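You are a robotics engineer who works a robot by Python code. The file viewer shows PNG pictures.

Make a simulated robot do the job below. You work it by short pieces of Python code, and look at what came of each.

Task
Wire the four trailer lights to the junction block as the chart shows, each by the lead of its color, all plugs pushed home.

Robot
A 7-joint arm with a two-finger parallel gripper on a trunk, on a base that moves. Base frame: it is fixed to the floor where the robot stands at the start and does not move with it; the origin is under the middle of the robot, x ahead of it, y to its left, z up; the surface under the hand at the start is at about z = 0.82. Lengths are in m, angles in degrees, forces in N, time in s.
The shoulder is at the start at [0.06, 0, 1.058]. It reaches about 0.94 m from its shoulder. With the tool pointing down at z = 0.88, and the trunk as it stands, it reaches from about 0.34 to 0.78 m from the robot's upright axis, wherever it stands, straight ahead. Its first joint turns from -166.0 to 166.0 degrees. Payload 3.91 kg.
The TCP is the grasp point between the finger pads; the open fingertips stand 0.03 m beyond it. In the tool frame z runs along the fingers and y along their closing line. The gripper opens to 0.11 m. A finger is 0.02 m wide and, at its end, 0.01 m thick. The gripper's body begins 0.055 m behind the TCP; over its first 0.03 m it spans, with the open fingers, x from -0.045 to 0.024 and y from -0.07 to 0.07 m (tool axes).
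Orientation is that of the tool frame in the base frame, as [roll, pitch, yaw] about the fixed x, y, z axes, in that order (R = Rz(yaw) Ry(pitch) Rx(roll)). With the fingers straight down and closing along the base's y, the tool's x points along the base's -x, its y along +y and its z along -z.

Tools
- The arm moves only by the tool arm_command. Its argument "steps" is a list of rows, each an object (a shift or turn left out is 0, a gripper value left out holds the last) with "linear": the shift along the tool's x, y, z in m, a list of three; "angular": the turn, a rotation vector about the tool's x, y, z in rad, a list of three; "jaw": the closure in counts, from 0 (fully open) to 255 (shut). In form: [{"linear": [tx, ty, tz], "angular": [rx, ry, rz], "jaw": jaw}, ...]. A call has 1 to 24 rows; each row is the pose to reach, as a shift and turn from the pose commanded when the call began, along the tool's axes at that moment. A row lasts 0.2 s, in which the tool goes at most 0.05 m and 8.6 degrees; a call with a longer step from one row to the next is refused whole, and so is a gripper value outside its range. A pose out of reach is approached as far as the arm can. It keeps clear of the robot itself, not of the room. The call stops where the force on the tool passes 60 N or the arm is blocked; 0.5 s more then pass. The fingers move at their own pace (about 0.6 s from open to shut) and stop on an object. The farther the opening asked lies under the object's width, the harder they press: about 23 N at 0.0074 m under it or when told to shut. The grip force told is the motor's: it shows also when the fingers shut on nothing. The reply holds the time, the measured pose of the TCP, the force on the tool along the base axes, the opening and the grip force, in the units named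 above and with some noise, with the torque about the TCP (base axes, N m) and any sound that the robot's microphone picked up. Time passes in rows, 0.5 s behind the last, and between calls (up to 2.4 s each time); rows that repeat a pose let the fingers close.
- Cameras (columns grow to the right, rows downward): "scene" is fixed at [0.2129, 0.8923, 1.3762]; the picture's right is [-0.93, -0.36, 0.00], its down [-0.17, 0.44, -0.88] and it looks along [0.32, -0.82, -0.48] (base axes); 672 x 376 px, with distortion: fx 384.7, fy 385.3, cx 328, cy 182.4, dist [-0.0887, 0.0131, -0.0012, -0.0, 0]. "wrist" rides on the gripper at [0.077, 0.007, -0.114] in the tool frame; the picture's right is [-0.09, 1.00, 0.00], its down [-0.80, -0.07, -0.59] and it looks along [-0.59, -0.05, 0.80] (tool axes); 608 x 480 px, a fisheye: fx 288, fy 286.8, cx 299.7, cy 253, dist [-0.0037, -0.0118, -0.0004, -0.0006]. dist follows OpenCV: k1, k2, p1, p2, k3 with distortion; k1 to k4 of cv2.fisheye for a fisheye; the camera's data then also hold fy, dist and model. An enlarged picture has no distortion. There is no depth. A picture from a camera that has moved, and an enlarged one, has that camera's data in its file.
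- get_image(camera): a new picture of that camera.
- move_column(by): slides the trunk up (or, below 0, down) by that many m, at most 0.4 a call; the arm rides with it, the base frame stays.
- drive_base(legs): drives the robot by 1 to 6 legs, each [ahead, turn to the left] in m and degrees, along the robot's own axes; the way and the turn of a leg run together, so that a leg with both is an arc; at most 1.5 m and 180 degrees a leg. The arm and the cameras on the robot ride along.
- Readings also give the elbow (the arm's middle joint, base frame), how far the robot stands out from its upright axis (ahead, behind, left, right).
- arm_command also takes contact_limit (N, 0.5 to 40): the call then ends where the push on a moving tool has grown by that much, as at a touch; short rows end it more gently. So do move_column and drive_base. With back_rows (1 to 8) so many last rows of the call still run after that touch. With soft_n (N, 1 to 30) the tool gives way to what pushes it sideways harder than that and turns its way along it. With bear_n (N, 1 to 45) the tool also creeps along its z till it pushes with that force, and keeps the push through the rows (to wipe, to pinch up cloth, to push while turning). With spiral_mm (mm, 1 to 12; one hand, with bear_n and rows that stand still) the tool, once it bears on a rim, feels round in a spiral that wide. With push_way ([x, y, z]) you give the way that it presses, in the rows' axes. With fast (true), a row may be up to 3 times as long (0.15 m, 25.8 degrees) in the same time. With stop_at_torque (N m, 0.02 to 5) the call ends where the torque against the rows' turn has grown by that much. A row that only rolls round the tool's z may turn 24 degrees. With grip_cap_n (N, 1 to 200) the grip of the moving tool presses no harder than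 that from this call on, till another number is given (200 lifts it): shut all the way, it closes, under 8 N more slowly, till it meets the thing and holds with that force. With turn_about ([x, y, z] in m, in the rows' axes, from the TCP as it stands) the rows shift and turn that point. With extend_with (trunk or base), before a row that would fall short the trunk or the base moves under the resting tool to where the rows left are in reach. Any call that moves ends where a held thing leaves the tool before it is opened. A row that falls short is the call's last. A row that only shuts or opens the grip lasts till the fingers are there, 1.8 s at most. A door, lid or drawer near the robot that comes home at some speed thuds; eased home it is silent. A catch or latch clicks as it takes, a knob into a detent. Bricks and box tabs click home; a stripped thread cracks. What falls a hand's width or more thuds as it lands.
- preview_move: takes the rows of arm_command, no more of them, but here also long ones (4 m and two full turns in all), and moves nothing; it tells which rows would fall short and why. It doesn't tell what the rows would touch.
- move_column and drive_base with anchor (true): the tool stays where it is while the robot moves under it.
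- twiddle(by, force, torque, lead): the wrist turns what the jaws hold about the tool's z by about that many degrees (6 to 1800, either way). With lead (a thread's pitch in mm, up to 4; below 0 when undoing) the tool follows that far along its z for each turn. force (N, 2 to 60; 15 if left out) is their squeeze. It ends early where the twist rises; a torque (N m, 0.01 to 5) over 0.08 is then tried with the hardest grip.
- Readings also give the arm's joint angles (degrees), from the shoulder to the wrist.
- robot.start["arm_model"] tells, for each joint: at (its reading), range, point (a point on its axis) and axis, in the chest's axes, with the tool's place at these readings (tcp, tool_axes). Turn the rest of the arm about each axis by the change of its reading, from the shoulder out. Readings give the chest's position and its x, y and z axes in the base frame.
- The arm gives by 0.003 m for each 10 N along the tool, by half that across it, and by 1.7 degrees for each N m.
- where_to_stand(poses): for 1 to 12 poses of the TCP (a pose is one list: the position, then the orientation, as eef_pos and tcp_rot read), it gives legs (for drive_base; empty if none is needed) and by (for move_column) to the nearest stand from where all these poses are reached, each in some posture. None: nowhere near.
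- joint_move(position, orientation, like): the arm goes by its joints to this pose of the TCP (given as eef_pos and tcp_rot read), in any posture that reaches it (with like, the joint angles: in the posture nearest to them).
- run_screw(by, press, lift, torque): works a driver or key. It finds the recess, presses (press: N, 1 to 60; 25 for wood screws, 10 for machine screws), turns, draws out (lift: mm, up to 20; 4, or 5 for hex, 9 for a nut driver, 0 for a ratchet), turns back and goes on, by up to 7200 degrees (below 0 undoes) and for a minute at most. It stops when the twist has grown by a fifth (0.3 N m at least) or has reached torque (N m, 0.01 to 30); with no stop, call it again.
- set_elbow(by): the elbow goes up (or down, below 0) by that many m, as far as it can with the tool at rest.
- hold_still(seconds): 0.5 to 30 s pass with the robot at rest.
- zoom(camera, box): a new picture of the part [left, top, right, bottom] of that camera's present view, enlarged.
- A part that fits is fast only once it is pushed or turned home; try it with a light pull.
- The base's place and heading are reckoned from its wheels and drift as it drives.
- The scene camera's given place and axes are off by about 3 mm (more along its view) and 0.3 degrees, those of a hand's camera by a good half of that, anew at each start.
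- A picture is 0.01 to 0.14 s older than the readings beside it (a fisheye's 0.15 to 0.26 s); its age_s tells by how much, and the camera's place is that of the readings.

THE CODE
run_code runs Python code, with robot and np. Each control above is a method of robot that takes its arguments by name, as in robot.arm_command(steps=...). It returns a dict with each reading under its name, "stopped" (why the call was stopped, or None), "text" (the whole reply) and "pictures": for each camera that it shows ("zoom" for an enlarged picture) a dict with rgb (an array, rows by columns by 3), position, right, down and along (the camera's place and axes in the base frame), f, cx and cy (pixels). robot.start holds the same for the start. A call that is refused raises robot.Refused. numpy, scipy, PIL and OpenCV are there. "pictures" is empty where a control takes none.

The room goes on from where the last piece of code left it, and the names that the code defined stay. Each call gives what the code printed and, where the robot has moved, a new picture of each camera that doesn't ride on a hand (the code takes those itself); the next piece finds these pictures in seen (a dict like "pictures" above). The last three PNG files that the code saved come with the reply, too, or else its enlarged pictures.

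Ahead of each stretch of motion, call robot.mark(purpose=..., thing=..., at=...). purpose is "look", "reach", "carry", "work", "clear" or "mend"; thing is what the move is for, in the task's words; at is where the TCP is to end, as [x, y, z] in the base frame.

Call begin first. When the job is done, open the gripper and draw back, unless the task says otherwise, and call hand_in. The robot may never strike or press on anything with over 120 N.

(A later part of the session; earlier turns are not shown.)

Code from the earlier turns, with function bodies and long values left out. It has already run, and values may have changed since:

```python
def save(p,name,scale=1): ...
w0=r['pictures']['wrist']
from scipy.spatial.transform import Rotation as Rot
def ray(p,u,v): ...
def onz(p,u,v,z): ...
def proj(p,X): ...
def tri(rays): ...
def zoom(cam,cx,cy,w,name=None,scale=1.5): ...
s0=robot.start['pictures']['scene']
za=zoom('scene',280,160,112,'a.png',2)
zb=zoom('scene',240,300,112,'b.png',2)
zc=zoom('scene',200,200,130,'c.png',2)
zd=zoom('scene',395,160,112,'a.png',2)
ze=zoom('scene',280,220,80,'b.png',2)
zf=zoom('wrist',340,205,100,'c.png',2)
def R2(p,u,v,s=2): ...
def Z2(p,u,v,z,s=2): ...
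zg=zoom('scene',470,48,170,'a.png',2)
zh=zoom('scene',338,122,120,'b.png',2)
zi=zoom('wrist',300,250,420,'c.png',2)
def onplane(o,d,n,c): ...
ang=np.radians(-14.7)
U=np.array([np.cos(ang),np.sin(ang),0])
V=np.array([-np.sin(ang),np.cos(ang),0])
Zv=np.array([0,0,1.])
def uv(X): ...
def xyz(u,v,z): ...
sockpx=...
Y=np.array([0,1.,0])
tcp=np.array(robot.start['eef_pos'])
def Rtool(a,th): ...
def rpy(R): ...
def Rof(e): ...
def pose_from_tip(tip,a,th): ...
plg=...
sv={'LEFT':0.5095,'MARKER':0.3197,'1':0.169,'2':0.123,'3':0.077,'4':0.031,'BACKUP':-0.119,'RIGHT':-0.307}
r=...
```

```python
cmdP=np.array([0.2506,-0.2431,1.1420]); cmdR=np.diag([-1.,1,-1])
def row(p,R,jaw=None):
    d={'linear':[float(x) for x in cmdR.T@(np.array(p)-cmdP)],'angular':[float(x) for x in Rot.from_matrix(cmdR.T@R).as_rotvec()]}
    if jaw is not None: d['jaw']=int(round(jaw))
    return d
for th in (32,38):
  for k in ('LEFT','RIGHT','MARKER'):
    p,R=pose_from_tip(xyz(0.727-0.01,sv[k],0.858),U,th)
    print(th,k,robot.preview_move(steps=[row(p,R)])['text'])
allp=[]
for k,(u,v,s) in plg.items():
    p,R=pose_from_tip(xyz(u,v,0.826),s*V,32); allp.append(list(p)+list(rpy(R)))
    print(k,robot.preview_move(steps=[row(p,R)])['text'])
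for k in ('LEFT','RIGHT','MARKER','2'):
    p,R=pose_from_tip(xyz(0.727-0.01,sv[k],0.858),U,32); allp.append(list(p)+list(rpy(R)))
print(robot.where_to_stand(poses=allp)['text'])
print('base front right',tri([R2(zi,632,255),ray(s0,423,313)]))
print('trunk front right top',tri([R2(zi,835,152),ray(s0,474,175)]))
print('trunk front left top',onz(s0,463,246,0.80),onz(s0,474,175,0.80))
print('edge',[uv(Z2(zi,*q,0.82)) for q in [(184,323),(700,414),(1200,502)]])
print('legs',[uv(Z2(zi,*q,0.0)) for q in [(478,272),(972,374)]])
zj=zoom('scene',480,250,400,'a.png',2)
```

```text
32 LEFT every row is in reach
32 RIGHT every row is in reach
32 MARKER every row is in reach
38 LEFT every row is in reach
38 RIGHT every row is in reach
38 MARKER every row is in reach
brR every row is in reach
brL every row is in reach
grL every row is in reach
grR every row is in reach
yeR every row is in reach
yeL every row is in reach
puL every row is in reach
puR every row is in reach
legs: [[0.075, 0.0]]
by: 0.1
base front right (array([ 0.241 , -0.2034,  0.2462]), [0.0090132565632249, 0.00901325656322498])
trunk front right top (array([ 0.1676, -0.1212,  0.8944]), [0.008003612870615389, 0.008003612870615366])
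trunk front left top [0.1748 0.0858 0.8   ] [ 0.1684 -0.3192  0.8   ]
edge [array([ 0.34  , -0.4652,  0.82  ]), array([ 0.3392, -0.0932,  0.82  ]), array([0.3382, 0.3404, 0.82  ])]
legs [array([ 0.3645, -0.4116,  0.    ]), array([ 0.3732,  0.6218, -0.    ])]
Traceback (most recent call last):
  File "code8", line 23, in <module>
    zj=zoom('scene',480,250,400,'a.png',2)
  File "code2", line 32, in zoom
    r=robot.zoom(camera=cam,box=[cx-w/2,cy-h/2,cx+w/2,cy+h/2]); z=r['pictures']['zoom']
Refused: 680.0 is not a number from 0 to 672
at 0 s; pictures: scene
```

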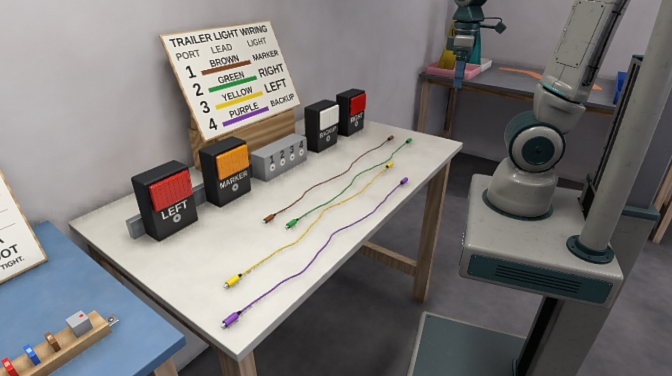

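```python
for th in (32,36):
  for ex in (0.005,0.01,0.02,0.03,0.045):
    p,R=pose_from_tip(xyz(0.727-0.01+ex,sv['LEFT'],0.858),U,th)
    print(th,ex,robot.preview_move(steps=[row(p,R)])['text'][:140])
AM=robot.start['arm_model']; q0=np.array(AM['at']); PT=np.array(AM['point']); AX=np.array(AM['axis']); AX/=np.linalg.norm(AX,axis=1)[:,None]; RG=np.array(AM['range'])
def fk(q):
    R=np.eye(3); t=np.zeros(3); pts=[];axs=[]
    for i in range(7):
        pts.append(R@PT[i]+t); axs.append(R@AX[i])
        Ri=Rot.from_rotvec(AX[i]*np.radians(q[i]-q0[i])).as_matrix()
        t=t+R@(PT[i]-Ri@PT[i]); R=R@Ri
    return R@np.array(AM['tcp'])+t,R@np.array(AM['tool_axes']).T,np.array(pts),np.array(axs)
def ik(q,p,R,chest):
    q=q.copy()
    for it in range(30):
        P,RR,pts,axs=fk(q)
        e=np.r_[p-chest-P,Rot.from_matrix(R@RR.T).as_rotvec()]
        if np.linalg.norm(e)<1e-5: break
        J=np.vstack([np.cross(axs,P-pts).T,axs.T])
        q=np.clip(q+np.degrees(J.T@np.linalg.solve(J@J.T+1e-4*np.eye(6),e)),RG[:,0],RG[:,1])
    return q,np.linalg.norm(e)
seq=['brR','1','brL','MARKER','grL','2','grR','RIGHT','yeR','3','yeL','LEFT','puL','4','puR','BACKUP']
for chest in (np.array([0,0,1.058]),np.array([0.05,0,1.058])):
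    print(chest); q=q0.copy(); P,R=cmdP+chest-[0,0,1.058],cmdR
    for k in seq:
        if k in plg: p1,R1=pose_from_tip(xyz(*plg[k][:2],0.826),plg[k][2]*V,32)
        else: p1,R1=pose_from_tip(xyz(0.712,sv[k],0.858),U,32)
        rv=Rot.from_matrix(R1@R.T).as_rotvec()
        for s in np.linspace(0,1,30): q,e=ik(q,P+s*(p1-P),Rot.from_rotvec(s*rv).as_matrix()@R,chest)
        P,R=p1,R1; print(k,q.round(0),round(e,4),'elbow',(fk(q)[2][3]+chest).round(2))
```

```text
32 0.005 every row is in reach
32 0.01 would fall short: row 1 (row 1: the arm is stretched; short by 0.003 m and 0.0 degrees; another posture of the arm reaches the last pose; wi
32 0.02 would fall short: row 1 (row 1: the arm is stretched; short by 0.012 m and 0.0 degrees; no clear posture reaches the last pose from here; it
32 0.03 would fall short: row 1 (row 1: the arm is stretched; short by 0.021 m and 1.0 degrees; no clear posture reaches the last pose from here; it
32 0.045 would fall short: row 1 (row 1: the arm is stretched; short by 0.034 m and 1.0 degrees; no clear posture reaches the last pose from here; it
36 0.005 every row is in reach
36 0.01 every row is in reach
36 0.02 every row is in reach
36 0.03 would fall short: row 1 (row 1: the arm is stretched; short by 0.01 m and 0.0 degrees; no clear posture reaches the last pose from here; it 
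36 0.045 would fall short: row 1 (row 1: the arm is stretched; short by 0.022 m and 1.0 degrees; no clear posture reaches the last pose from here; it
[0.    0.    1.058]
brR [  2.  67. -57.  91.  39.  33.  43.] 0.0 elbow [ 0.42 -0.04  1.19]
1 [-15.  47. -20.  95.  21.  10.   0.] 0.0 elbow [0.35 0.07 1.29]
brL [ 22.  59.  44.  93. -12.  28. -64.] 0.0 elbow [ 0.38 -0.1   1.23]
MARKER [-34.  56. -31.  79.  19.  22.  20.] 0.0 elbow [0.35 0.17 1.24]
grL [ 26.  54.  46. 107. -17.  19. -58.] 0.0 elbow [ 0.36 -0.12  1.26]
2 [ -7.  45. -15.  97.  20.   8.  -4.] 0.0 elbow [0.35 0.03 1.3 ]
grR [  4.  61. -54. 104.  42.  23.  33.] 0.0 elbow [ 0.4  -0.06  1.22]
RIGHT [ 55.  54.  16.  77.  12.  23. -44.] 0.0 elbow [ 0.26 -0.27  1.25]
yeR [-36.  64. -66. 123.  52.  30.  46.] 0.0 elbow [0.36 0.17 1.21]
3 [ -0.  44. -12.  99.  28.   7. -18.] 0.0 elbow [ 0.35 -0.01  1.31]
yeL [-12.  57.  29.  84.   1.  21. -52.] 0.0 elbow [0.39 0.09 1.24]
LEFT [-37.  79. -39.  30.  17.  52.  43.] 0.0 elbow [0.37 0.21 1.1 ]
puL [-25.  56.  24.  82.   3.  18. -43.] 0.0 elbow [0.36 0.16 1.24]
4 [  9.  43.  -6. 100.  24.   6. -21.] 0.0 elbow [ 0.34 -0.05  1.31]
puR [-54.  63. -68. 138.  57.  30.  49.] 0.0 elbow [0.29 0.26 1.22]
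BACKUP [ 35.  45.   9.  96.  12.   9. -28.] 0.0 elbow [ 0.3  -0.17  1.3 ]
[0.05  0.    1.058]
brR [  3.  62. -55. 100.  41.  26.  37.] 0.0 elbow [ 0.45 -0.05  1.21]
1 [-15.  41. -18. 106.  19.   4.   1.] 0.0 elbow [0.38 0.06 1.32]
brL [ 27.  57.  49. 104. -23.  22. -53.] 0.0 elbow [ 0.42 -0.13  1.24]
MARKER [-37.  51. -31.  92.  19.  16.  20.] 0.0 elbow [0.37 0.18 1.27]
grL [ 30.  52.  50. 117. -29.  14. -46.] 0.0 elbow [ 0.4  -0.13  1.27]
2 [ -6.  39. -12. 108.  15.   2.  -2.] 0.0 elbow [0.38 0.02 1.33]
grR [  8.  55. -50. 111.  41.  15.  28.] 0.0 elbow [ 0.43 -0.08  1.26]
RIGHT [ 66.  52.  25.  86.   0.  19. -40.] 0.0 elbow [ 0.26 -0.29  1.27]
yeR [-36.  61. -65. 132.  58.  24.  37.] 0.0 elbow [0.4  0.17 1.23]
3 [  4.  38.  -6. 110.  24.   0. -17.] 0.0 elbow [ 0.37 -0.02  1.33]
yeL [-11.  53.  32.  95.  -5.  14. -45.] 0.0 elbow [0.42 0.08 1.26]
LEFT [-48.  69. -41.  56.  21.  40.  39.] 0.0 elbow [0.37 0.25 1.17]
puL [-26.  52.  25.  92.  -1.  12. -36.] 0.0 elbow [0.39 0.16 1.26]
4 [ 14.  38.  -0. 110.  17.  -0. -17.] 0.0 elbow [ 0.37 -0.06  1.33]
puR [-56.  60. -67. 147.  65.  25.  40.] 0.0 elbow [0.33 0.26 1.24]
BACKUP [ 44.  41.  16. 105.   0.   4. -20.] 0.0 elbow [ 0.32 -0.18  1.32]
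at 0 s; pictures: scene
```

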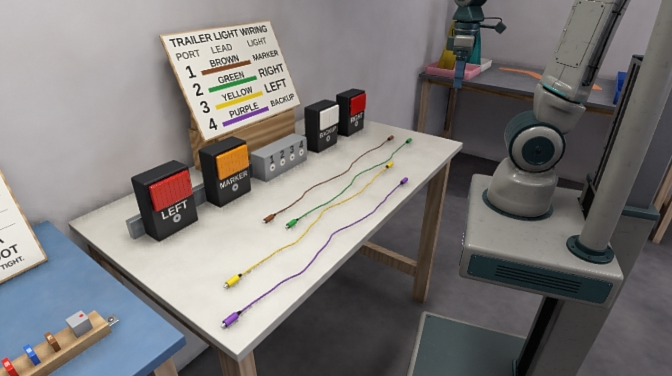

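```python
st=robot.start
Rr=Rof(st['tcp_rot']); Pr=np.array(st['eef_pos'])
C=np.stack([w0['right'],w0['down'],w0['along']],1)
print('cam in reading frame',Rr.T@(w0['position']-Pr),'\n',Rr.T@C)
print('cam in cmd frame',cmdR.T@(w0['position']-cmdP),'\n',cmdR.T@C)
for sx in (1,-1):
  for sy in (-1,1):
    print(sx,sy,(proj(zi,Pr+Rr@np.array([0.01*sx,0.055*sy,0.03]))+.5)*2-.5,(proj(zi,cmdP+cmdR@np.array([0.01*sx,0.055*sy,0.03]))+.5)*2-.5)
zk=zoom('wrist',195,232,100,'a.png',2)
zl=zoom('wrist',420,215,100,'b.png',2)
zm=zoom('wrist',530,262,110,'c.png',2)
```

```text
cam in reading frame [ 0.0774  0.0075 -0.1156] 
 [[-0.0868 -0.804  -0.5884]
 [ 0.9962 -0.0695 -0.0519]
 [ 0.0008 -0.5907  0.807 ]]
cam in cmd frame [ 0.0781  0.0068 -0.1156] 
 [[-0.0868 -0.8019 -0.5912]
 [ 0.9962 -0.0695 -0.0519]
 [ 0.0005 -0.5935  0.8049]]
1 -1 [[410.4098 525.0524]] [[413.2509 525.0543]]
1 1 [[798.9592 493.9095]] [[801.1712 493.9704]]
-1 -1 [[429.4484 583.7701]] [[432.1204 583.5504]]
-1 1 [[791.1774 556.8435]] [[793.1841 556.6727]]
at 0 s; pictures: a.png, b.png, c.png
```

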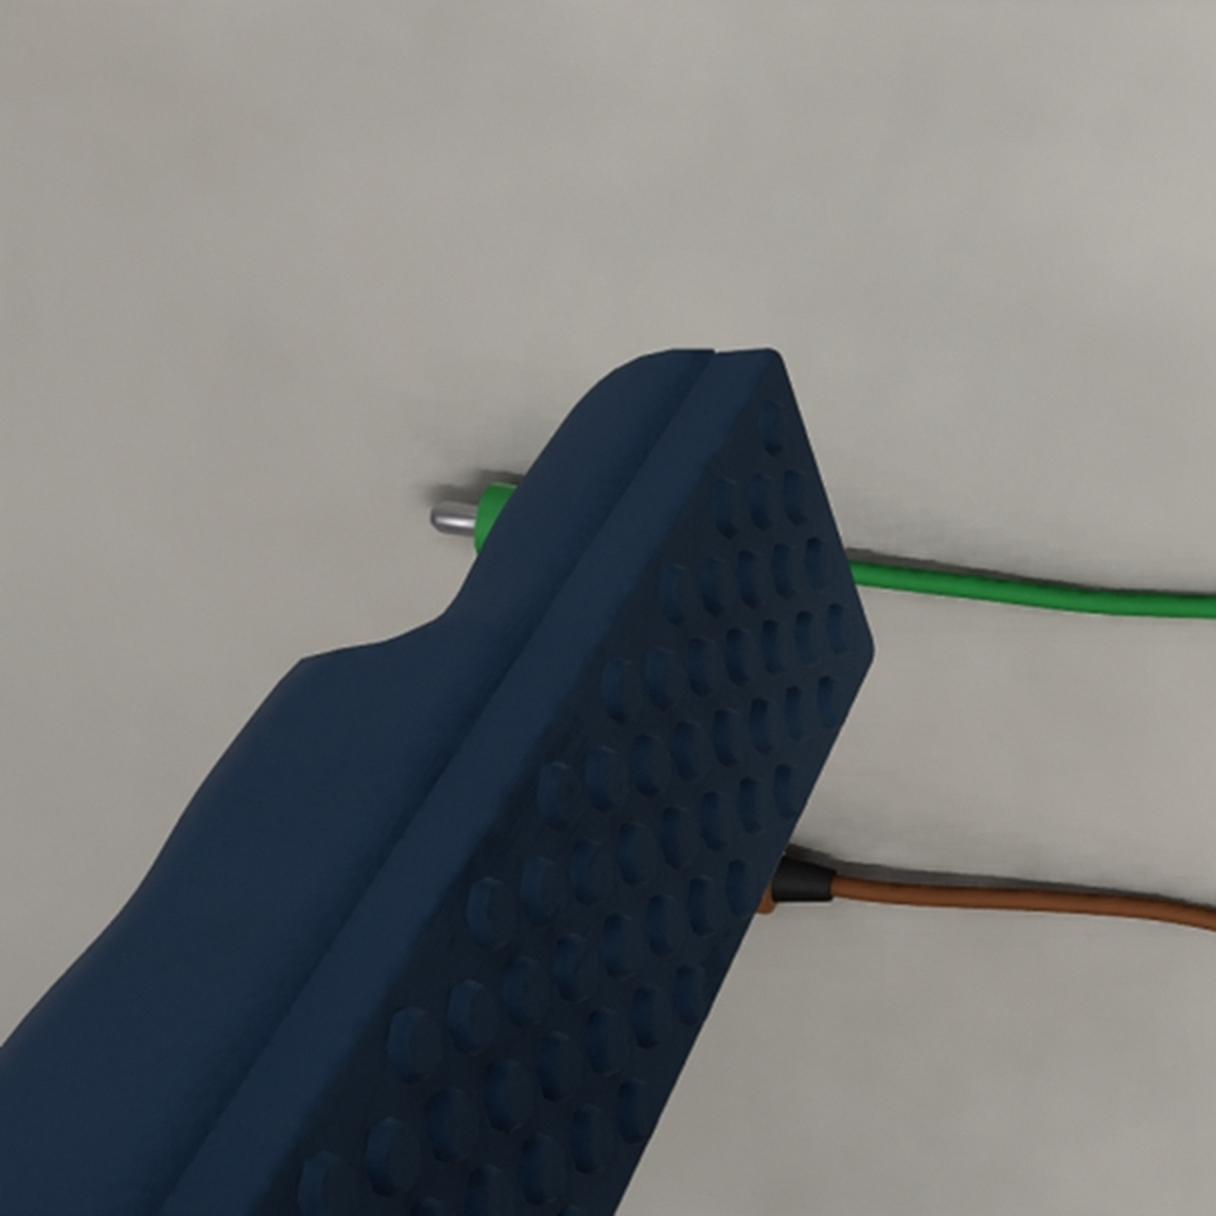

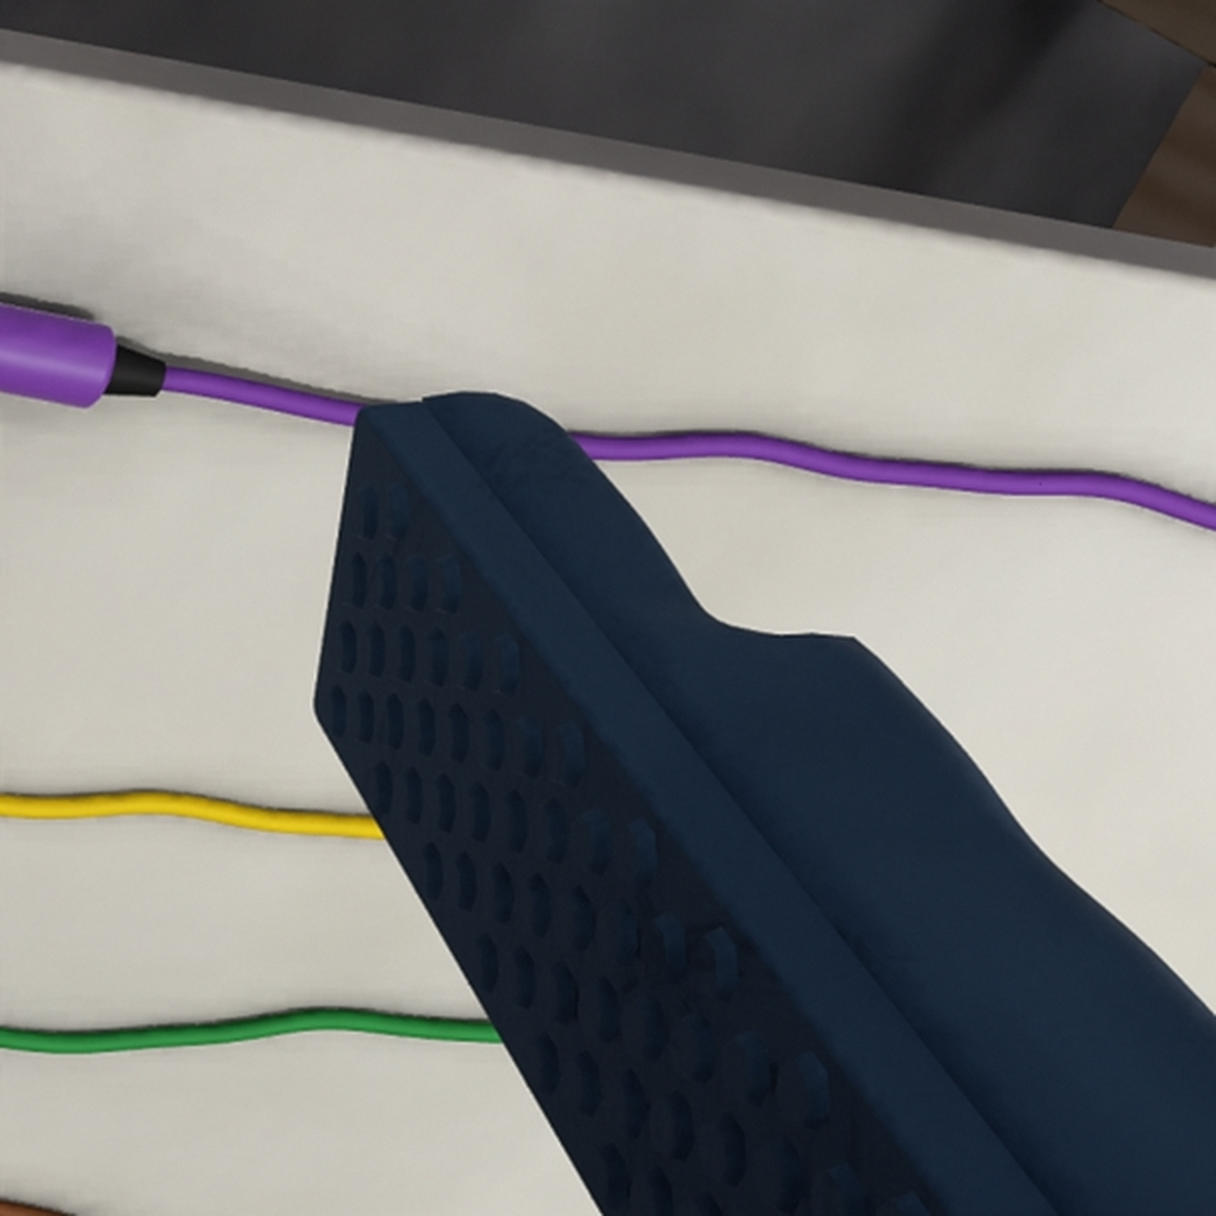

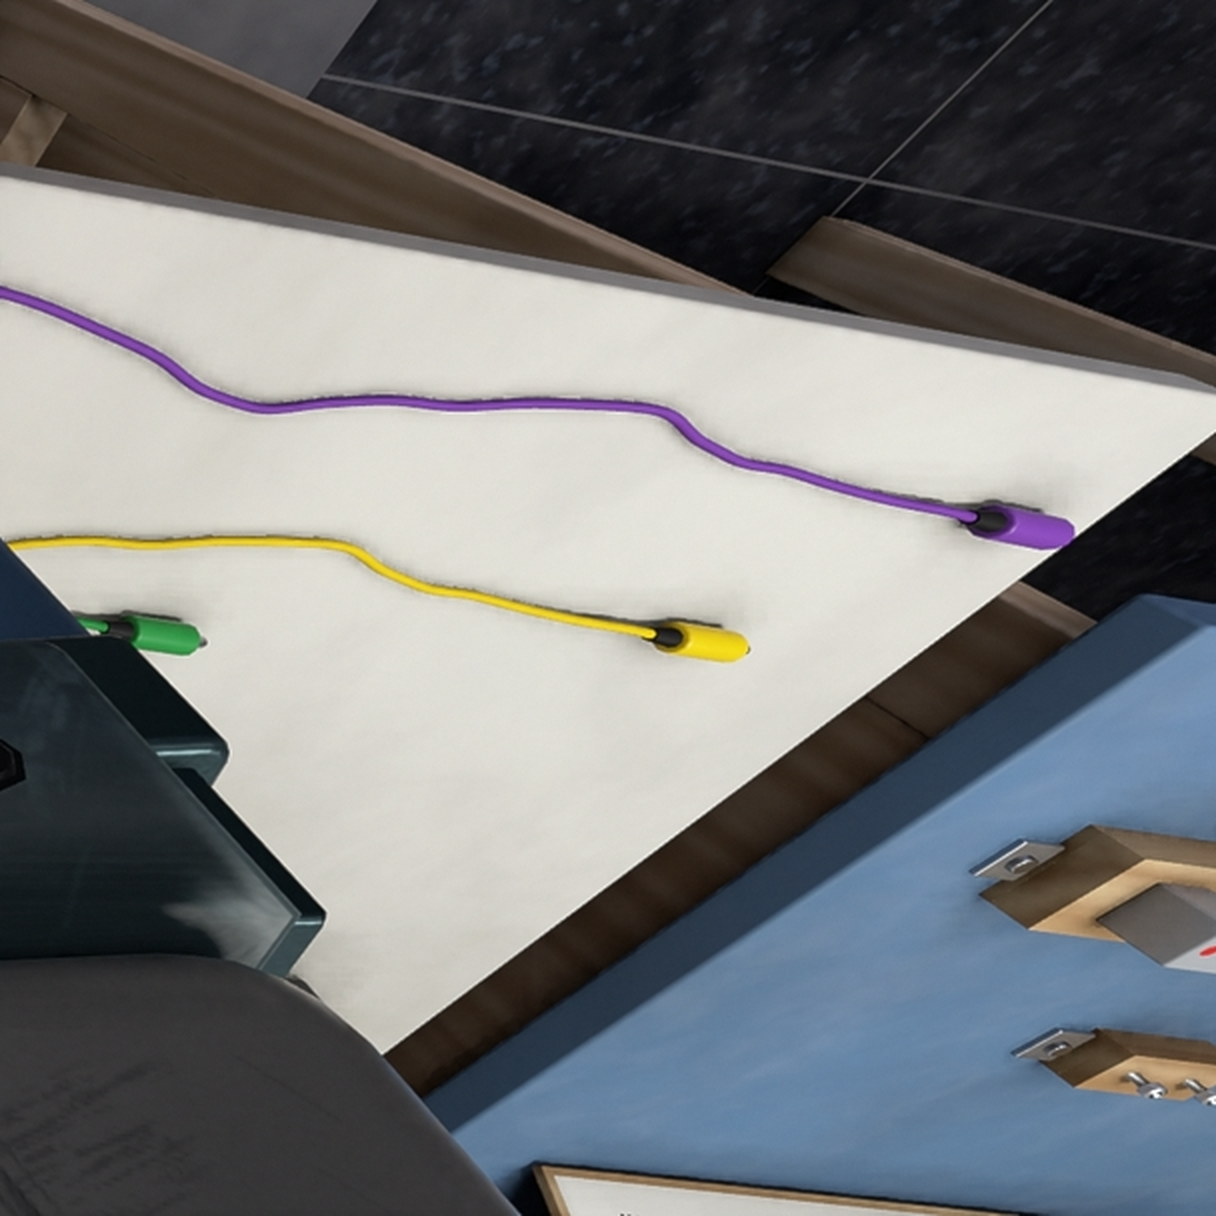

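```python
def RofYT(yaw,th):  # yaw in deg from U toward V
    y=np.radians(yaw); return Rtool(np.cos(y)*U+np.sin(y)*V,th)
def poseS(s):  # s=[u,v,z of fingertip centre,yaw,tilt]
    R=RofYT(s[3],s[4]); return xyz(*s[:3])-0.03*R[:,2],R
def Sof(P,R):
    y=R[:,1]; a=np.cross(y,Zv); a/=np.linalg.norm(a)
    return np.r_[uv(P+0.03*R[:,2]),np.degrees(np.arctan2(a@V,a@U)),np.degrees(np.arctan2(R[:,2]@a,-R[2,2]))]
def jawof(w): return 255*(1-w/0.11)
def curve(W):
    W=[np.array(w,float) for w in W]
    if len(W)==2: return np.linspace(W[0],W[1],200)
    from scipy.interpolate import BSpline
    k=2; n=len(W); t=np.r_[[0]*k,np.linspace(0,1,n-k+1),[1]*k]
    return BSpline(t,np.array(W),k)(np.linspace(0,1,600))
def plan(W,vmax=0.042,amax=7.8,ramp=3):
    S=curve([Sof(cmdP,cmdR)]+list(W)); PR=[poseS(s) for s in S]
    c=[0]
    for (p0,R0),(p1,R1) in zip(PR[:-1],PR[1:]):
        c.append(c[-1]+max(np.linalg.norm(p1-p0)/vmax,np.degrees(Rot.from_matrix(R1@R0.T).magnitude())/amax,1e-9))
    c=np.array(c); n=1
    while True:
        w=np.array([min(1,(i+1)/(ramp+.0),(n-i)/(ramp+.5)) for i in range(n)])
        if w.sum()>=c[-1]: break
        n+=1
    cs=np.cumsum(w)/w.sum()*c[-1]
    return np.array([[np.interp(x,c,S[:,j]) for j in range(5)] for x in cs])
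LOG=[]
def send(Ss,jaws=None,quiet=False,**kw):
    global cmdP,cmdR,last
    PR=[poseS(s) for s in Ss]
    if jaws is None: jaws=[None]*len(PR)
    assert len(PR)<=24,len(PR)
    r=robot.arm_command(steps=[row(p,R,j) for (p,R),j in zip(PR,jaws)],**kw)
    last=r; P=np.array(r['eef_pos']); R=Rof(r['tcp_rot'])
    if r['stopped']: print('STOPPED',r['text']); cmdP=P; cmdR=PR[-1][1] if Rot.from_matrix(PR[-1][1]@cmdR.T).magnitude()<0.01 else R
    else: cmdP,cmdR=PR[-1]
    LOG.append((cmdP.copy(),cmdR.copy(),r))
    if not quiet: print('t',r['t'],'cmd',Sof(cmdP,cmdR),'meas',Sof(P,R),'F',uv(r['ft_force']).round(1),'w',r['gripper_width'],r['grip_force'],'q',r['joint angles'],[l for l in r['text'].split('\n') if 'sound' in l or 'short' in l])
    return r
def mark(purpose,thing,s): robot.mark(purpose=purpose,thing=thing,at=[float(x) for x in poseS(s)[0]])
print(Sof(cmdP,cmdR))
Ss=plan([[0.578,-0.29,0.95,-90,30],[0.578,-0.318,0.866,-90,30]])
print(len(Ss),robot.preview_move(steps=[row(*poseS(s)) for s in Ss])['text'])
mark('reach','brown lead, right plug',[0.578,-0.328,0.826,-90,30])
r=send(Ss,np.linspace(0,jawof(0.036),len(Ss)+1)[1:])
print(r['text'],r['pictures'].keys())
w1=robot.get_image(camera='wrist')['pictures']['wrist']; save(w1,'a.png',2)
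def caminfo(w,r):
    Rr=Rof(r['tcp_rot']); Pr=np.array(r['eef_pos']); C=np.stack([w['right'],w['down'],w['along']],1)
    print('in reading',Rr.T@(w['position']-Pr),rpy(Rr.T@C),'in cmd',cmdR.T@(w['position']-cmdP),rpy(cmdR.T@C))
caminfo(w1,r); print(rpy(Rof(st['tcp_rot']).T@C),rpy(np.diag([-1,1,-1.])@C))
```

```text
[ 0.3041 -0.1716  1.112  14.7     0.    ]
17 every row is in reach
t 4.0 cmd [  0.578  -0.318   0.866 -90.     30.   ] meas [  0.578   -0.3179   0.8658 -90.1     30.0003] F [-0.5  0.3  0.1] w 0.0359 0.0 q [1.2, 61.8, -58.2, 92.0, 35.7, 36.4, 43.5] []
t: 4.0
eef_pos: [0.4822, -0.4397, 0.8918]
tcp_rot: [179.8, 30.0, 75.1]
ft_force: [-0.4, 0.4, 0.1]
torque: [-0.02, 0.01, 0.04]
gripper_width: 0.0359
grip_force: 0.0
joint angles: [1.2, 61.8, -58.2, 92.0, 35.7, 36.4, 43.5]
elbow: [0.4034, -0.039, 1.2183]
joints allow a turn about the tool's z of: [150.0, -280.0]
trunk travel left (down, up): [-0.503, 0.107]
robot x, y, heading: [0.0033, 0.0018, -0.2]
stands out: [0.565, 0.25, 0.258, 0.469]
chest position: [0.0001, 0.0006, 1.0575]
chest axes: [[1.0, 0.0, -0.0001], [0.0, 1.0, 0.0], [0.0001, 0.0, 1.0]] dict_keys([])
in reading [ 0.0766  0.0052 -0.1143] [-36.446    0.1209  94.9655] in cmd [ 0.0767  0.0052 -0.1142] [-36.4375   0.2206  95.1387]
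[-36.2036  -0.0469  94.9776] [-36.4028  -0.0295  94.9777]
at 4 s; pictures: scene, a.png
```

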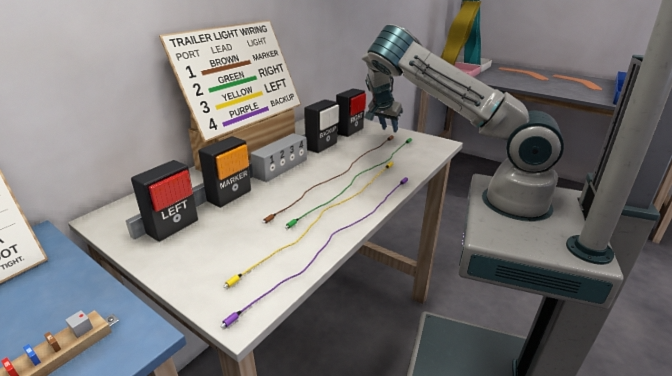

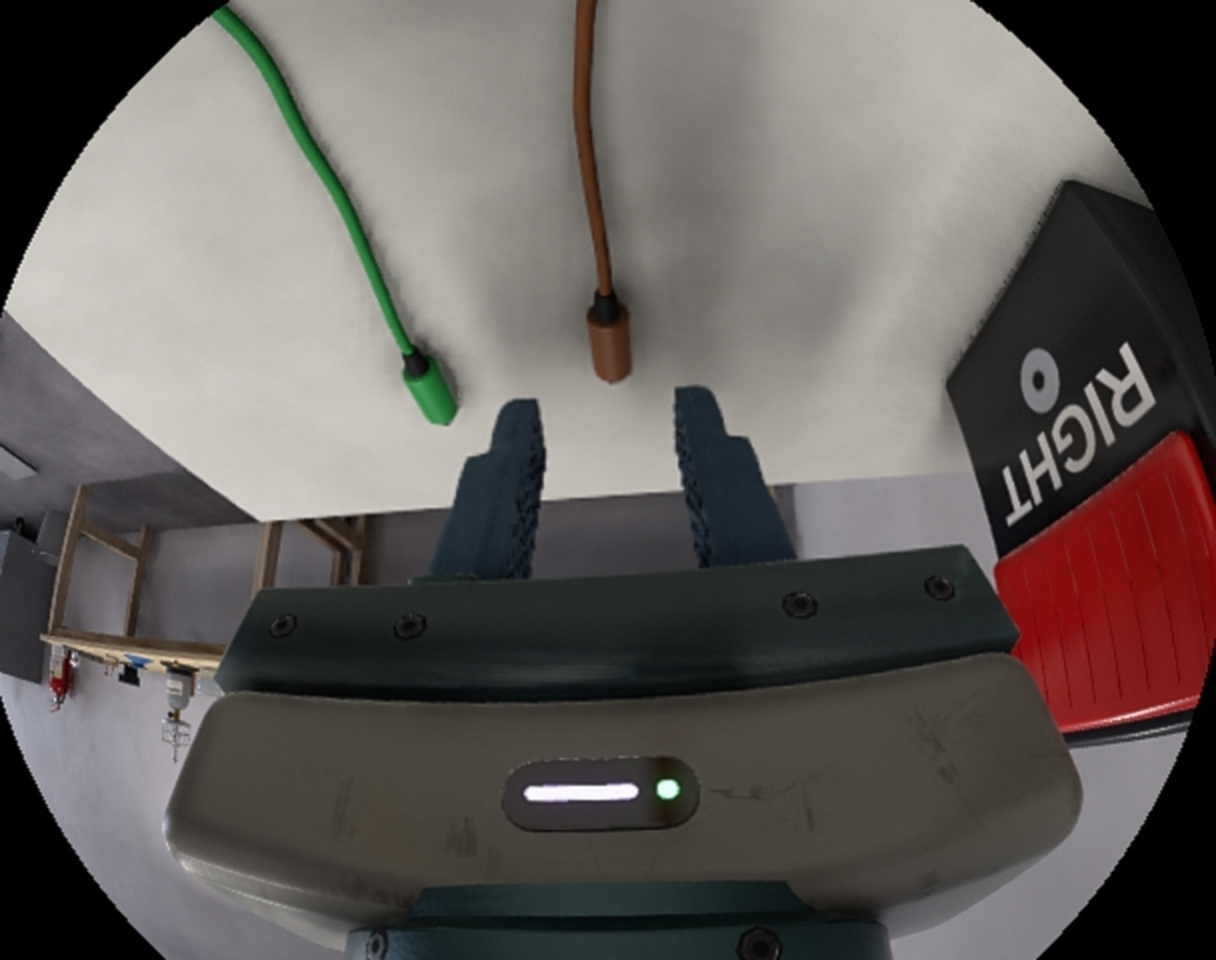

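```python
z1a=zoom('wrist',280,195,190,'a.png',2)
z1b=zoom('wrist',515,160,150,'b.png',2)
z1c=zoom('scene',392,132,80,'c.png',2)
```

```text
at 4 s; pictures: a.png, b.png, c.png
```

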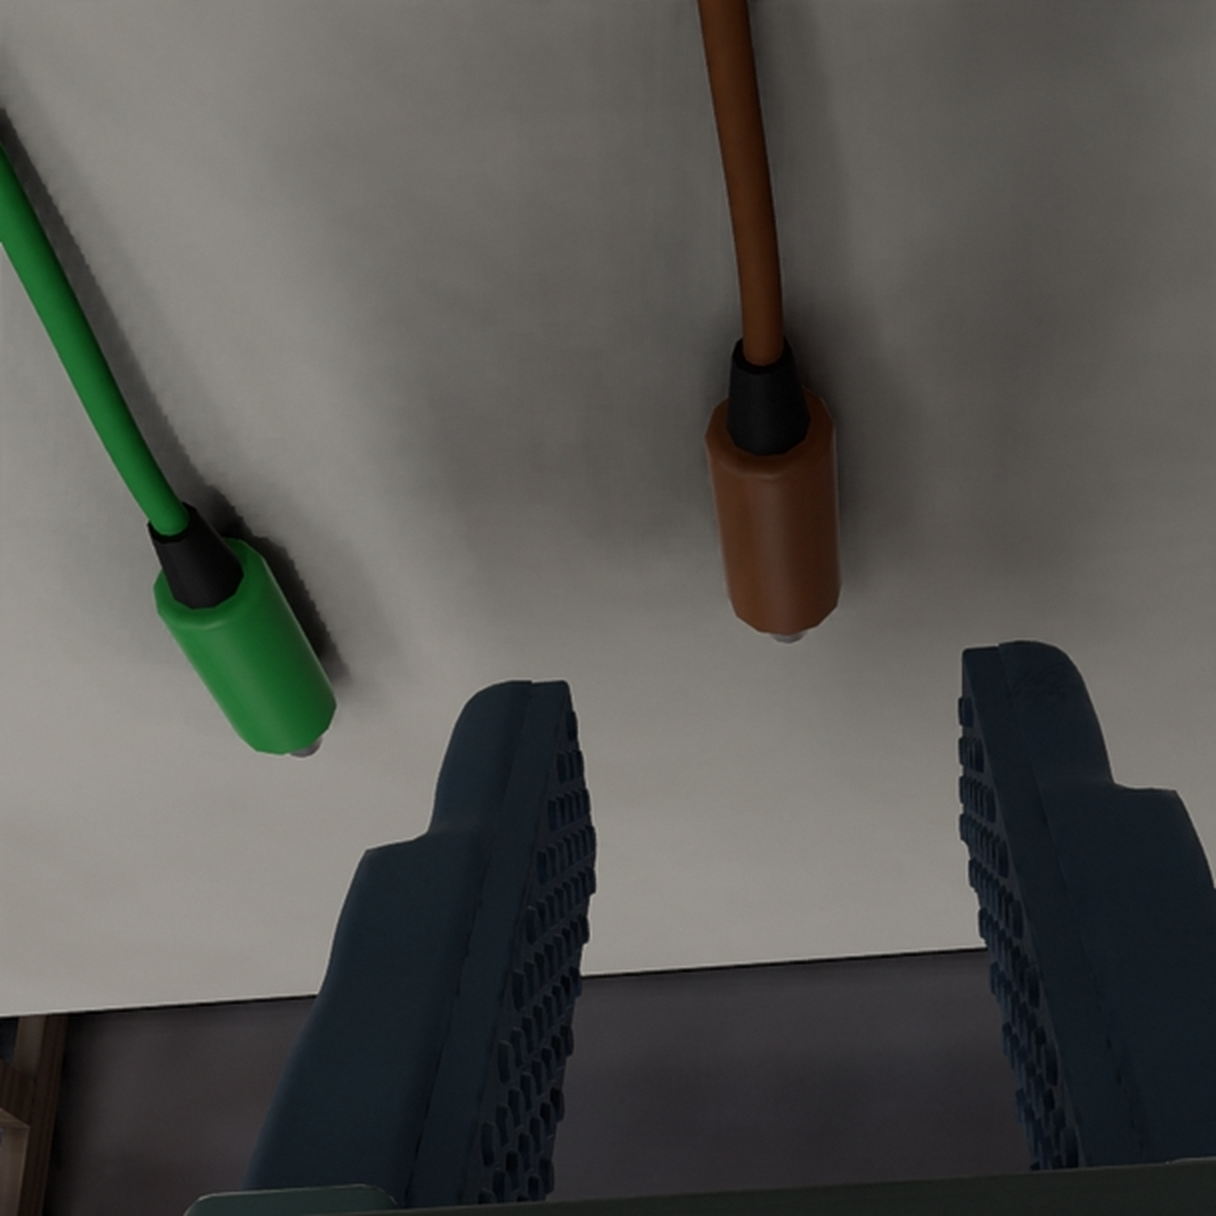

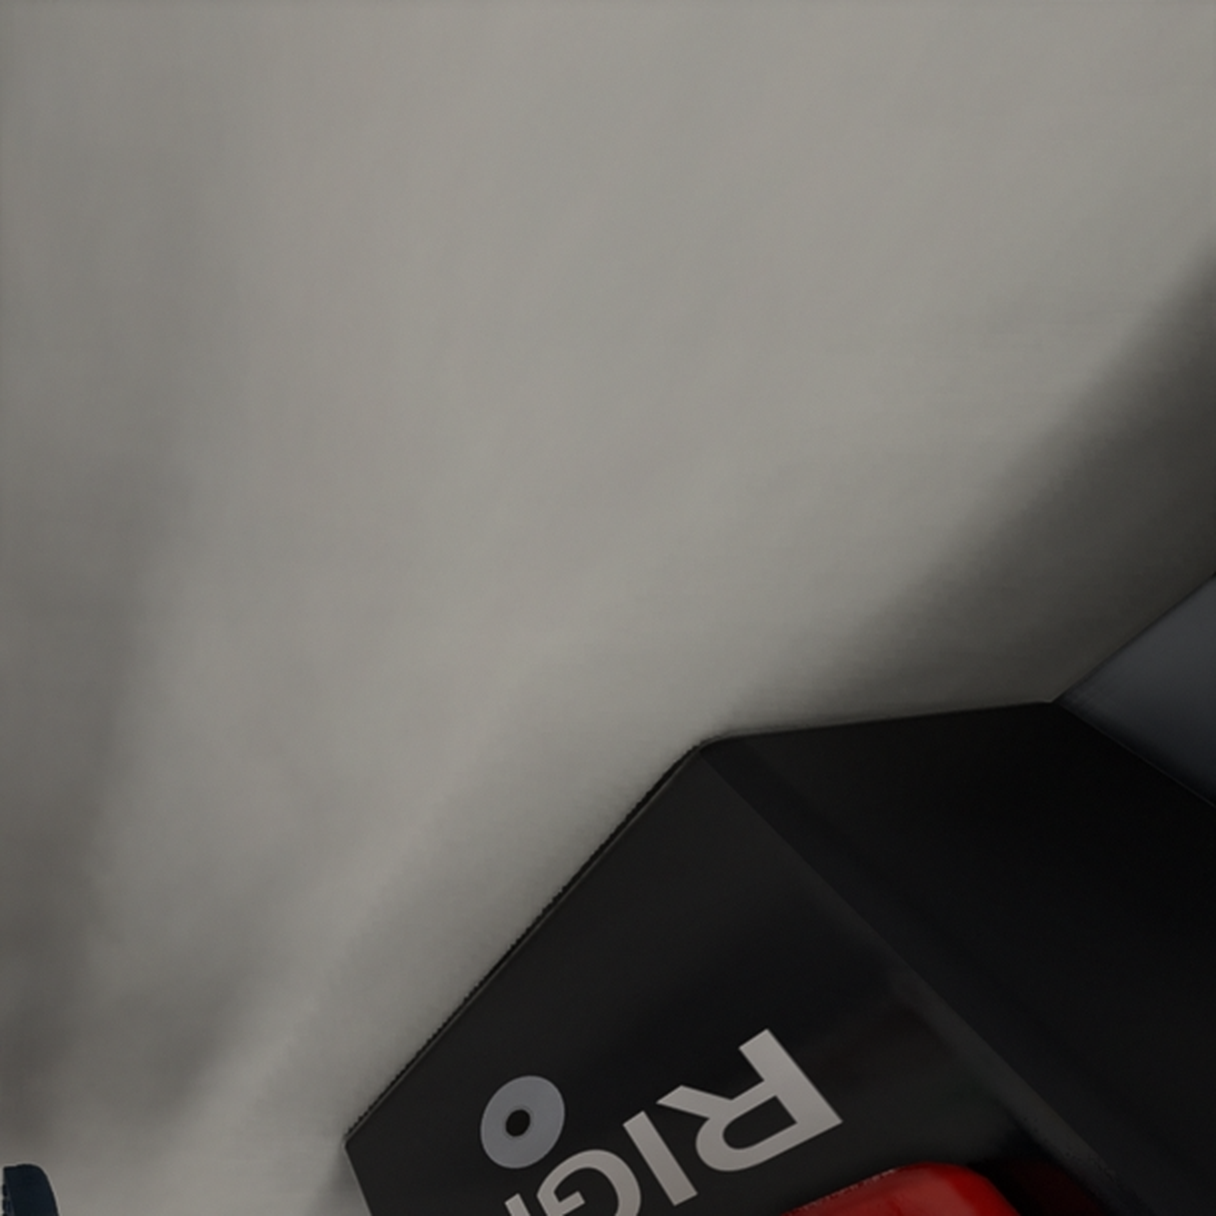

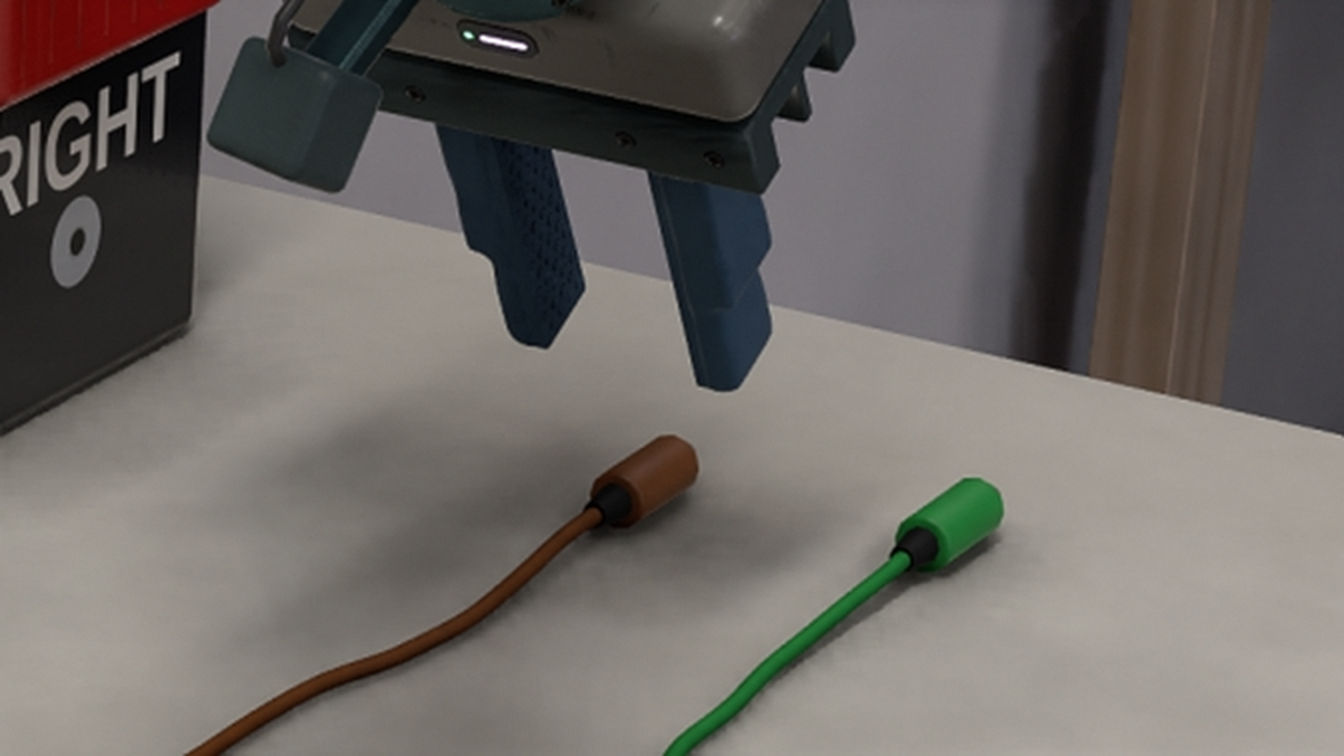

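```python
from scipy.optimize import least_squares
def camray(p,u,v,s=2):
    o,d=R2(p,u,v,s); return np.array([d@p['right'],d@p['down'],d@p['along']])
def ortho(M): a,_,b=np.linalg.svd(M); return a@b
def Cof(p): return ortho(np.stack([p['right'],p['down'],p['along']],1))
MT0=np.array([0.0772,0.0066,-0.1144]); MR0=Rof([-36.38,0.05,95.0])
SP0=np.array(s0['position']); SR0=Cof(s0)
STOPS={}; OBS=[]; PTS={}
def addstop(name,r,w,cP=None,cR=None):
    Ps=[np.array(r['eef_pos'])]; Rs=[Rof(r['tcp_rot'])]
    Rw=Cof(w)@MR0.T; Rs.append(Rw); Ps.append(w['position']-Rw@MT0)
    if cP is not None: Ps.append(cP); Rs.append(cR)
    print(name,[Sof(p,R) for p,R in zip(Ps,Rs)])
    STOPS[name]=(np.mean(Ps,0),Rot.from_matrix(Rs).mean().as_matrix(),r['gripper_width'])
def ob(stop,cam,p,name,u,v,sig=3): OBS.append((stop,cam,name,camray(p,u,v),np.hypot(sig/2/p['f'],0.0006 if cam=='w' else 0.0002)))
addstop('0',st,w0); addstop('1',last,w1,cmdP,cmdR)
ob('0','s',zd,'yeRb',558,469);ob('0','w',zf,'yeRb',470,864);ob('0','s',zd,'puRb',731,665);ob('0','w',zf,'puRb',1128,405)
ob('0','s',zd,'yeRc',602,438);ob('0','w',zf,'yeRc',312,840);ob('0','s',zd,'puRc',776,627);ob('0','w',zf,'puRc',957,371)
ob('0','s',zb,'yeLb',701,73);ob('0','w',zm,'yeLb',652,634);ob('0','s',zb,'puLb',690,505);ob('0','w',zm,'puLb',970,518)
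ob('0','s',zb,'yeLc',595,152);ob('0','w',zm,'yeLc',700,642);ob('0','s',zb,'puLc',568,601);ob('0','w',zm,'puLc',1022,528)
ob('0','s',ze,'grLc',866,438);ob('0','w',zm,'grLc',160,635);ob('0','s',ze,'grLb',977,363);ob('0','w',zm,'grLb',107,627)
ob('0','w',zk,'brRb',834,885);ob('1','w',z1a,'brRb',763,353);ob('1','s',z1c,'brRb',595,516)
ob('1','w',z1a,'brRc',777,512);ob('1','s',z1c,'brRc',645,481);ob('1','w',z1a,'grRb',171,523);ob('1','s',z1c,'grRb',901,560);ob('1','w',z1a,'grRc',246,649);ob('1','s',z1c,'grRc',950,524)
ob('1','w',z1b,'RIGHT',518,1120);ob('0','s',zh,'RIGHT',876.5,398)
ob('1','w',z1b,'Rtl',844,1122);ob('0','s',zh,'Rtl',813,333);ob('1','w',z1b,'Rbl',768,1029);ob('0','s',zh,'Rbl',811,391)
for k,(p,a,b) in sockpx.items():
    if k!='RIGHT': ob('0','s',p,k,a,b)
# tool points: F(sx,sy)
ob('0','w',zk,'F+-',779,347,5);ob('0','w',zk,'F--',877,653,5);ob('0','w',zl,'F++',357,407,5);ob('0','w',zl,'F-+',312,712,5)
ob('1','w',z1a,'F+-',568,680);ob('1','w',z1a,'F++',963,648)
ob('1','s',z1c,'F++',547,349,4);ob('1','s',z1c,'F-+',587,290,4);ob('1','s',z1c,'F+-',697,385,4)
for n,a,b in [('S-o',283,626),('S-i',410,626),('S+i',800,604),('S+o',939,588)]: ob('1','w',w1,n,a,b,1.5)
for n,a,b in [('S-o',714,159),('S-i',625,140),('S+i',416,94)]: ob('1','s',z1c,n,a,b)
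SOCK=list(sockpx)
def BA(verbose=True):
    global SP,SR,MT,MR,SOL,POSE,PAR
    stops=list(STOPS); names=sorted({o[2] for o in OBS if not(o[2][0] in 'FS' and o[2][1:2] in '+-' and len(o[2])==3)})
    for n in names:
        if n not in PTS:
            rs=[]
            for s,c,nn,d,_ in OBS:
                if nn==n:
                    P,R,_w=STOPS[s]; rs.append((SP0,SR0@d) if c=='s' else (P+R@MT0,R@MR0@d))
            PTS[n]=tri(rs)[0] if n not in SOCK else onplane(*rs[0],U,0.727)
    x0=np.r_[np.zeros(12),[0.0095,0.001,0.02,0.03,0.055,-0.06],np.zeros(6*len(stops)),np.concatenate([PTS[n] for n in names])]
    def unpack(x):
        SP=SP0+x[:3]; SR=Rot.from_rotvec(x[3:6]).as_matrix()@SR0; MT=MT0+x[6:9]; MR=Rot.from_rotvec(x[9:12]).as_matrix()@MR0
        d=x[18:18+6*len(stops)].reshape(-1,6); dR=Rot.from_rotvec(d[:,3:]).as_matrix()
        po={s:(STOPS[s][0]+d[i,:3],dR[i]@STOPS[s][1]) for i,s in enumerate(stops)}
        return SP,SR,MT,MR,po,dict(zip(names,x[18+6*len(stops):].reshape(-1,3))),d
    def res(x):
        SP,SR,MT,MR,po,pt,dd=unpack(x); out=[]
        for s,c,n,d,sg in OBS:
            P,R=po[s]
            if n in pt: X=pt[n]
            elif n[0]=='F': X=P+R@np.array([x[12]*(1 if n[1]=='+' else -1),(STOPS[s][2]/2+x[13])*(1 if n[2]=='+' else -1),0.03])
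            else: X=P+R@np.array([x[14],(x[15] if n[2]=='i' else x[16])*(1 if n[1]=='+' else -1),x[17]])
            e=SR.T@(X-SP) if c=='s' else MR.T@(R.T@(X-P)-MT)
            out.append((e/np.linalg.norm(e)-d)/sg)
        out=list(np.concatenate(out))
        out+=list(x[:3]/0.004)+list(x[3:6]/0.005)+list(x[6:9]/0.002)+list(x[9:12]/0.003)+[(x[12]-0.0095)/0.001,(x[13]-0.001)/0.0005]
        out+=list((dd/np.array([.0005]*3+[.0017]*3)).ravel())
        S=np.array([uv(pt[k]) for k in SOCK]); A=np.c_[np.ones(8),S[:,1]]
        out+=list((S[:,2]-S[:,2].mean())/0.0001)+list((S[:,0]-A@np.linalg.lstsq(A,S[:,0],rcond=None)[0])/0.0003)
        zz=np.array([pt[n][2] for n in names if len(n)==4 and n[2] in 'LR' and n[3] in 'bc']); out+=list((zz-zz.mean())/0.0004)
        return np.array(out)
    sol=least_squares(res,x0,x_scale=0.001); SOL=sol
    SP,SR,MT,MR,POSE,pt,dd=unpack(sol.x); PTS.update(pt)
    sd=np.sqrt(np.diag(np.linalg.inv(sol.jac.T@sol.jac)))
    print('cost',sol.cost,'n',len(OBS),'scene',sol.x[:3],np.degrees(sol.x[3:6]),'wrist',sol.x[6:9],np.degrees(sol.x[9:12]),'tool',sol.x[12:18])
    rr=np.linalg.norm(sol.fun[:3*len(OBS)].reshape(-1,3),axis=1)
    print('big',[(OBS[i][:3],round(rr[i],1)) for i in np.where(rr>2)[0]])
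    for i,n in enumerate(names):
        if verbose or n in SOCK: print(n,uv(pt[n]),sd[18+6*len(stops)+3*i:][:3])
    print('last stop',Sof(*POSE[stops[-1]]))
BA()
```

```text
0 [array([ 0.3041, -0.1723,  1.1123, 14.7   ,  0.2   ]), array([ 0.3032, -0.1717,  1.1132, 14.7223,  0.0158])]
1 [array([  0.578 ,  -0.3179,   0.8658, -90.1   ,  30.0003]), array([  0.5769,  -0.3186,   0.8662, -90.0377,  30.0725]), array([  0.578,  -0.318,   0.866, -90.   ,  30.   ])]
cost 6.048185719433227 n 58 scene [-0.0033  0.003  -0.    ] [-0.0257  0.1213 -0.2389] wrist [-0.0008 -0.002   0.0019] [ 0.2739 -0.0781  0.0007] tool [ 0.0097  0.0009  0.0236  0.0251  0.0457 -0.0645]
big []
1 [0.721  0.1694 0.8601] [0.0029 0.0047 0.0025]
2 [0.7211 0.1234 0.8601] [0.0028 0.0048 0.0025]
3 [0.7212 0.0774 0.8601] [0.0027 0.005  0.0025]
4 [0.7212 0.0313 0.8601] [0.0026 0.0052 0.0025]
BACKUP [ 0.7214 -0.1197  0.8601] [0.0024 0.0057 0.0025]
LEFT [0.7207 0.51   0.8601] [0.0039 0.0036 0.0025]
MARKER [0.7209 0.3202 0.8601] [0.0033 0.0042 0.0025]
RIGHT [ 0.7216 -0.3097  0.8601] [0.0025 0.005  0.0025]
Rbl [ 0.7229 -0.2681  0.8748] [0.002  0.0029 0.0017]
Rtl [ 0.7225 -0.2678  0.8951] [0.002  0.0029 0.0015]
brRb [ 0.5794 -0.3053  0.8269] [0.0006 0.0008 0.0008]
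brRc [ 0.5793 -0.3293  0.827 ] [0.0006 0.0011 0.0008]
grLb [0.5126 0.3021 0.8271] [0.0015 0.0017 0.0009]
grLc [0.5132 0.3273 0.8271] [0.0015 0.0017 0.0009]
grRb [ 0.5114 -0.3221  0.827 ] [0.0007 0.0009 0.0008]
grRc [ 0.5112 -0.3463  0.8271] [0.0007 0.001  0.0008]
puLb [0.4025 0.6027 0.827 ] [0.0019 0.0022 0.0009]
puLc [0.4035 0.6276 0.8271] [0.002  0.0022 0.0009]
puRb [ 0.3851 -0.0205  0.827 ] [0.0008 0.0009 0.0008]
puRc [ 0.3846 -0.0452  0.8271] [0.0008 0.0008 0.0008]
yeLb [0.4768 0.5312 0.8271] [0.0019 0.0021 0.0009]
yeLc [0.477  0.5564 0.827 ] [0.002  0.0021 0.0009]
yeRb [ 0.4722 -0.0926  0.8271] [0.0008 0.0009 0.0008]
yeRc [ 0.472  -0.117   0.8271] [0.0008 0.0008 0.0008]
last stop [  0.5775  -0.3183   0.866  -90.0439  30.0299]
at 4 s; pictures: none, as the robot has not moved
```

```python
def cp(p,cam,pose=None):
    q=dict(p)
    if cam=='s': P,R=SP,SR
    else: P,R=pose[0]+pose[1]@MT,pose[1]@MR
    q.update(position=P,right=R[:,0],down=R[:,1],along=R[:,2]); return q
q=cp(z1a,'w',POSE['1'])
print('dia',np.linalg.norm(Z2(q,716,517,0.827)-Z2(q,839,507,0.827)))
print('base z',[uv(onplane(*R2(cp(z1b,'w',POSE['1']),*a),U,0.7235)) for a in [(660,785),(400,1080)]])
g=[0.5793,-0.3293,0.8252,-90,30]
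Ss=plan([[0.5793,-0.3285,0.845,-90,30],g],vmax=0.016,ramp=2)
r=send(Ss)
if r['ft_force'][2]<4:
    r=send([g],[255])
w2=robot.get_image(camera='wrist')['pictures']['wrist']; addstop('2',r,w2,cmdP,cmdR)
z2a=zoom('wrist',303,215,120,'a.png',2)
z2c=zoom('scene',392,135,60,'c.png',2)
```

```text
dia 0.014092937766915798
base z [array([ 0.7235, -0.259 ,  0.8216]), array([ 0.7235, -0.3367,  0.8224])]
t 5.3 cmd [  0.5793  -0.3293   0.8252 -90.      30.    ] meas [  0.5794  -0.3301   0.8248 -90.      30.0003] F [ 0.8 -1.   0. ] w 0.0359 0.1 q [4.3, 65.4, -55.0, 90.2, 37.4, 33.3, 43.3] []
t 5.8 cmd [  0.5793  -0.3293   0.8252 -90.      30.    ] meas [  0.5795  -0.3302   0.8246 -90.      30.0003] F [-0.   0.5  0.5] w 0.013 23.4 q [4.3, 65.4, -55.0, 90.2, 37.4, 33.3, 43.3] []
2 [array([  0.5795,  -0.3302,   0.8246, -90.    ,  30.0003]), array([  0.5789,  -0.3311,   0.8258, -90.014 ,  30.0448]), array([  0.5793,  -0.3293,   0.8252, -90.    ,  30.    ])]
at 6 s; pictures: scene, a.png, c.png
```

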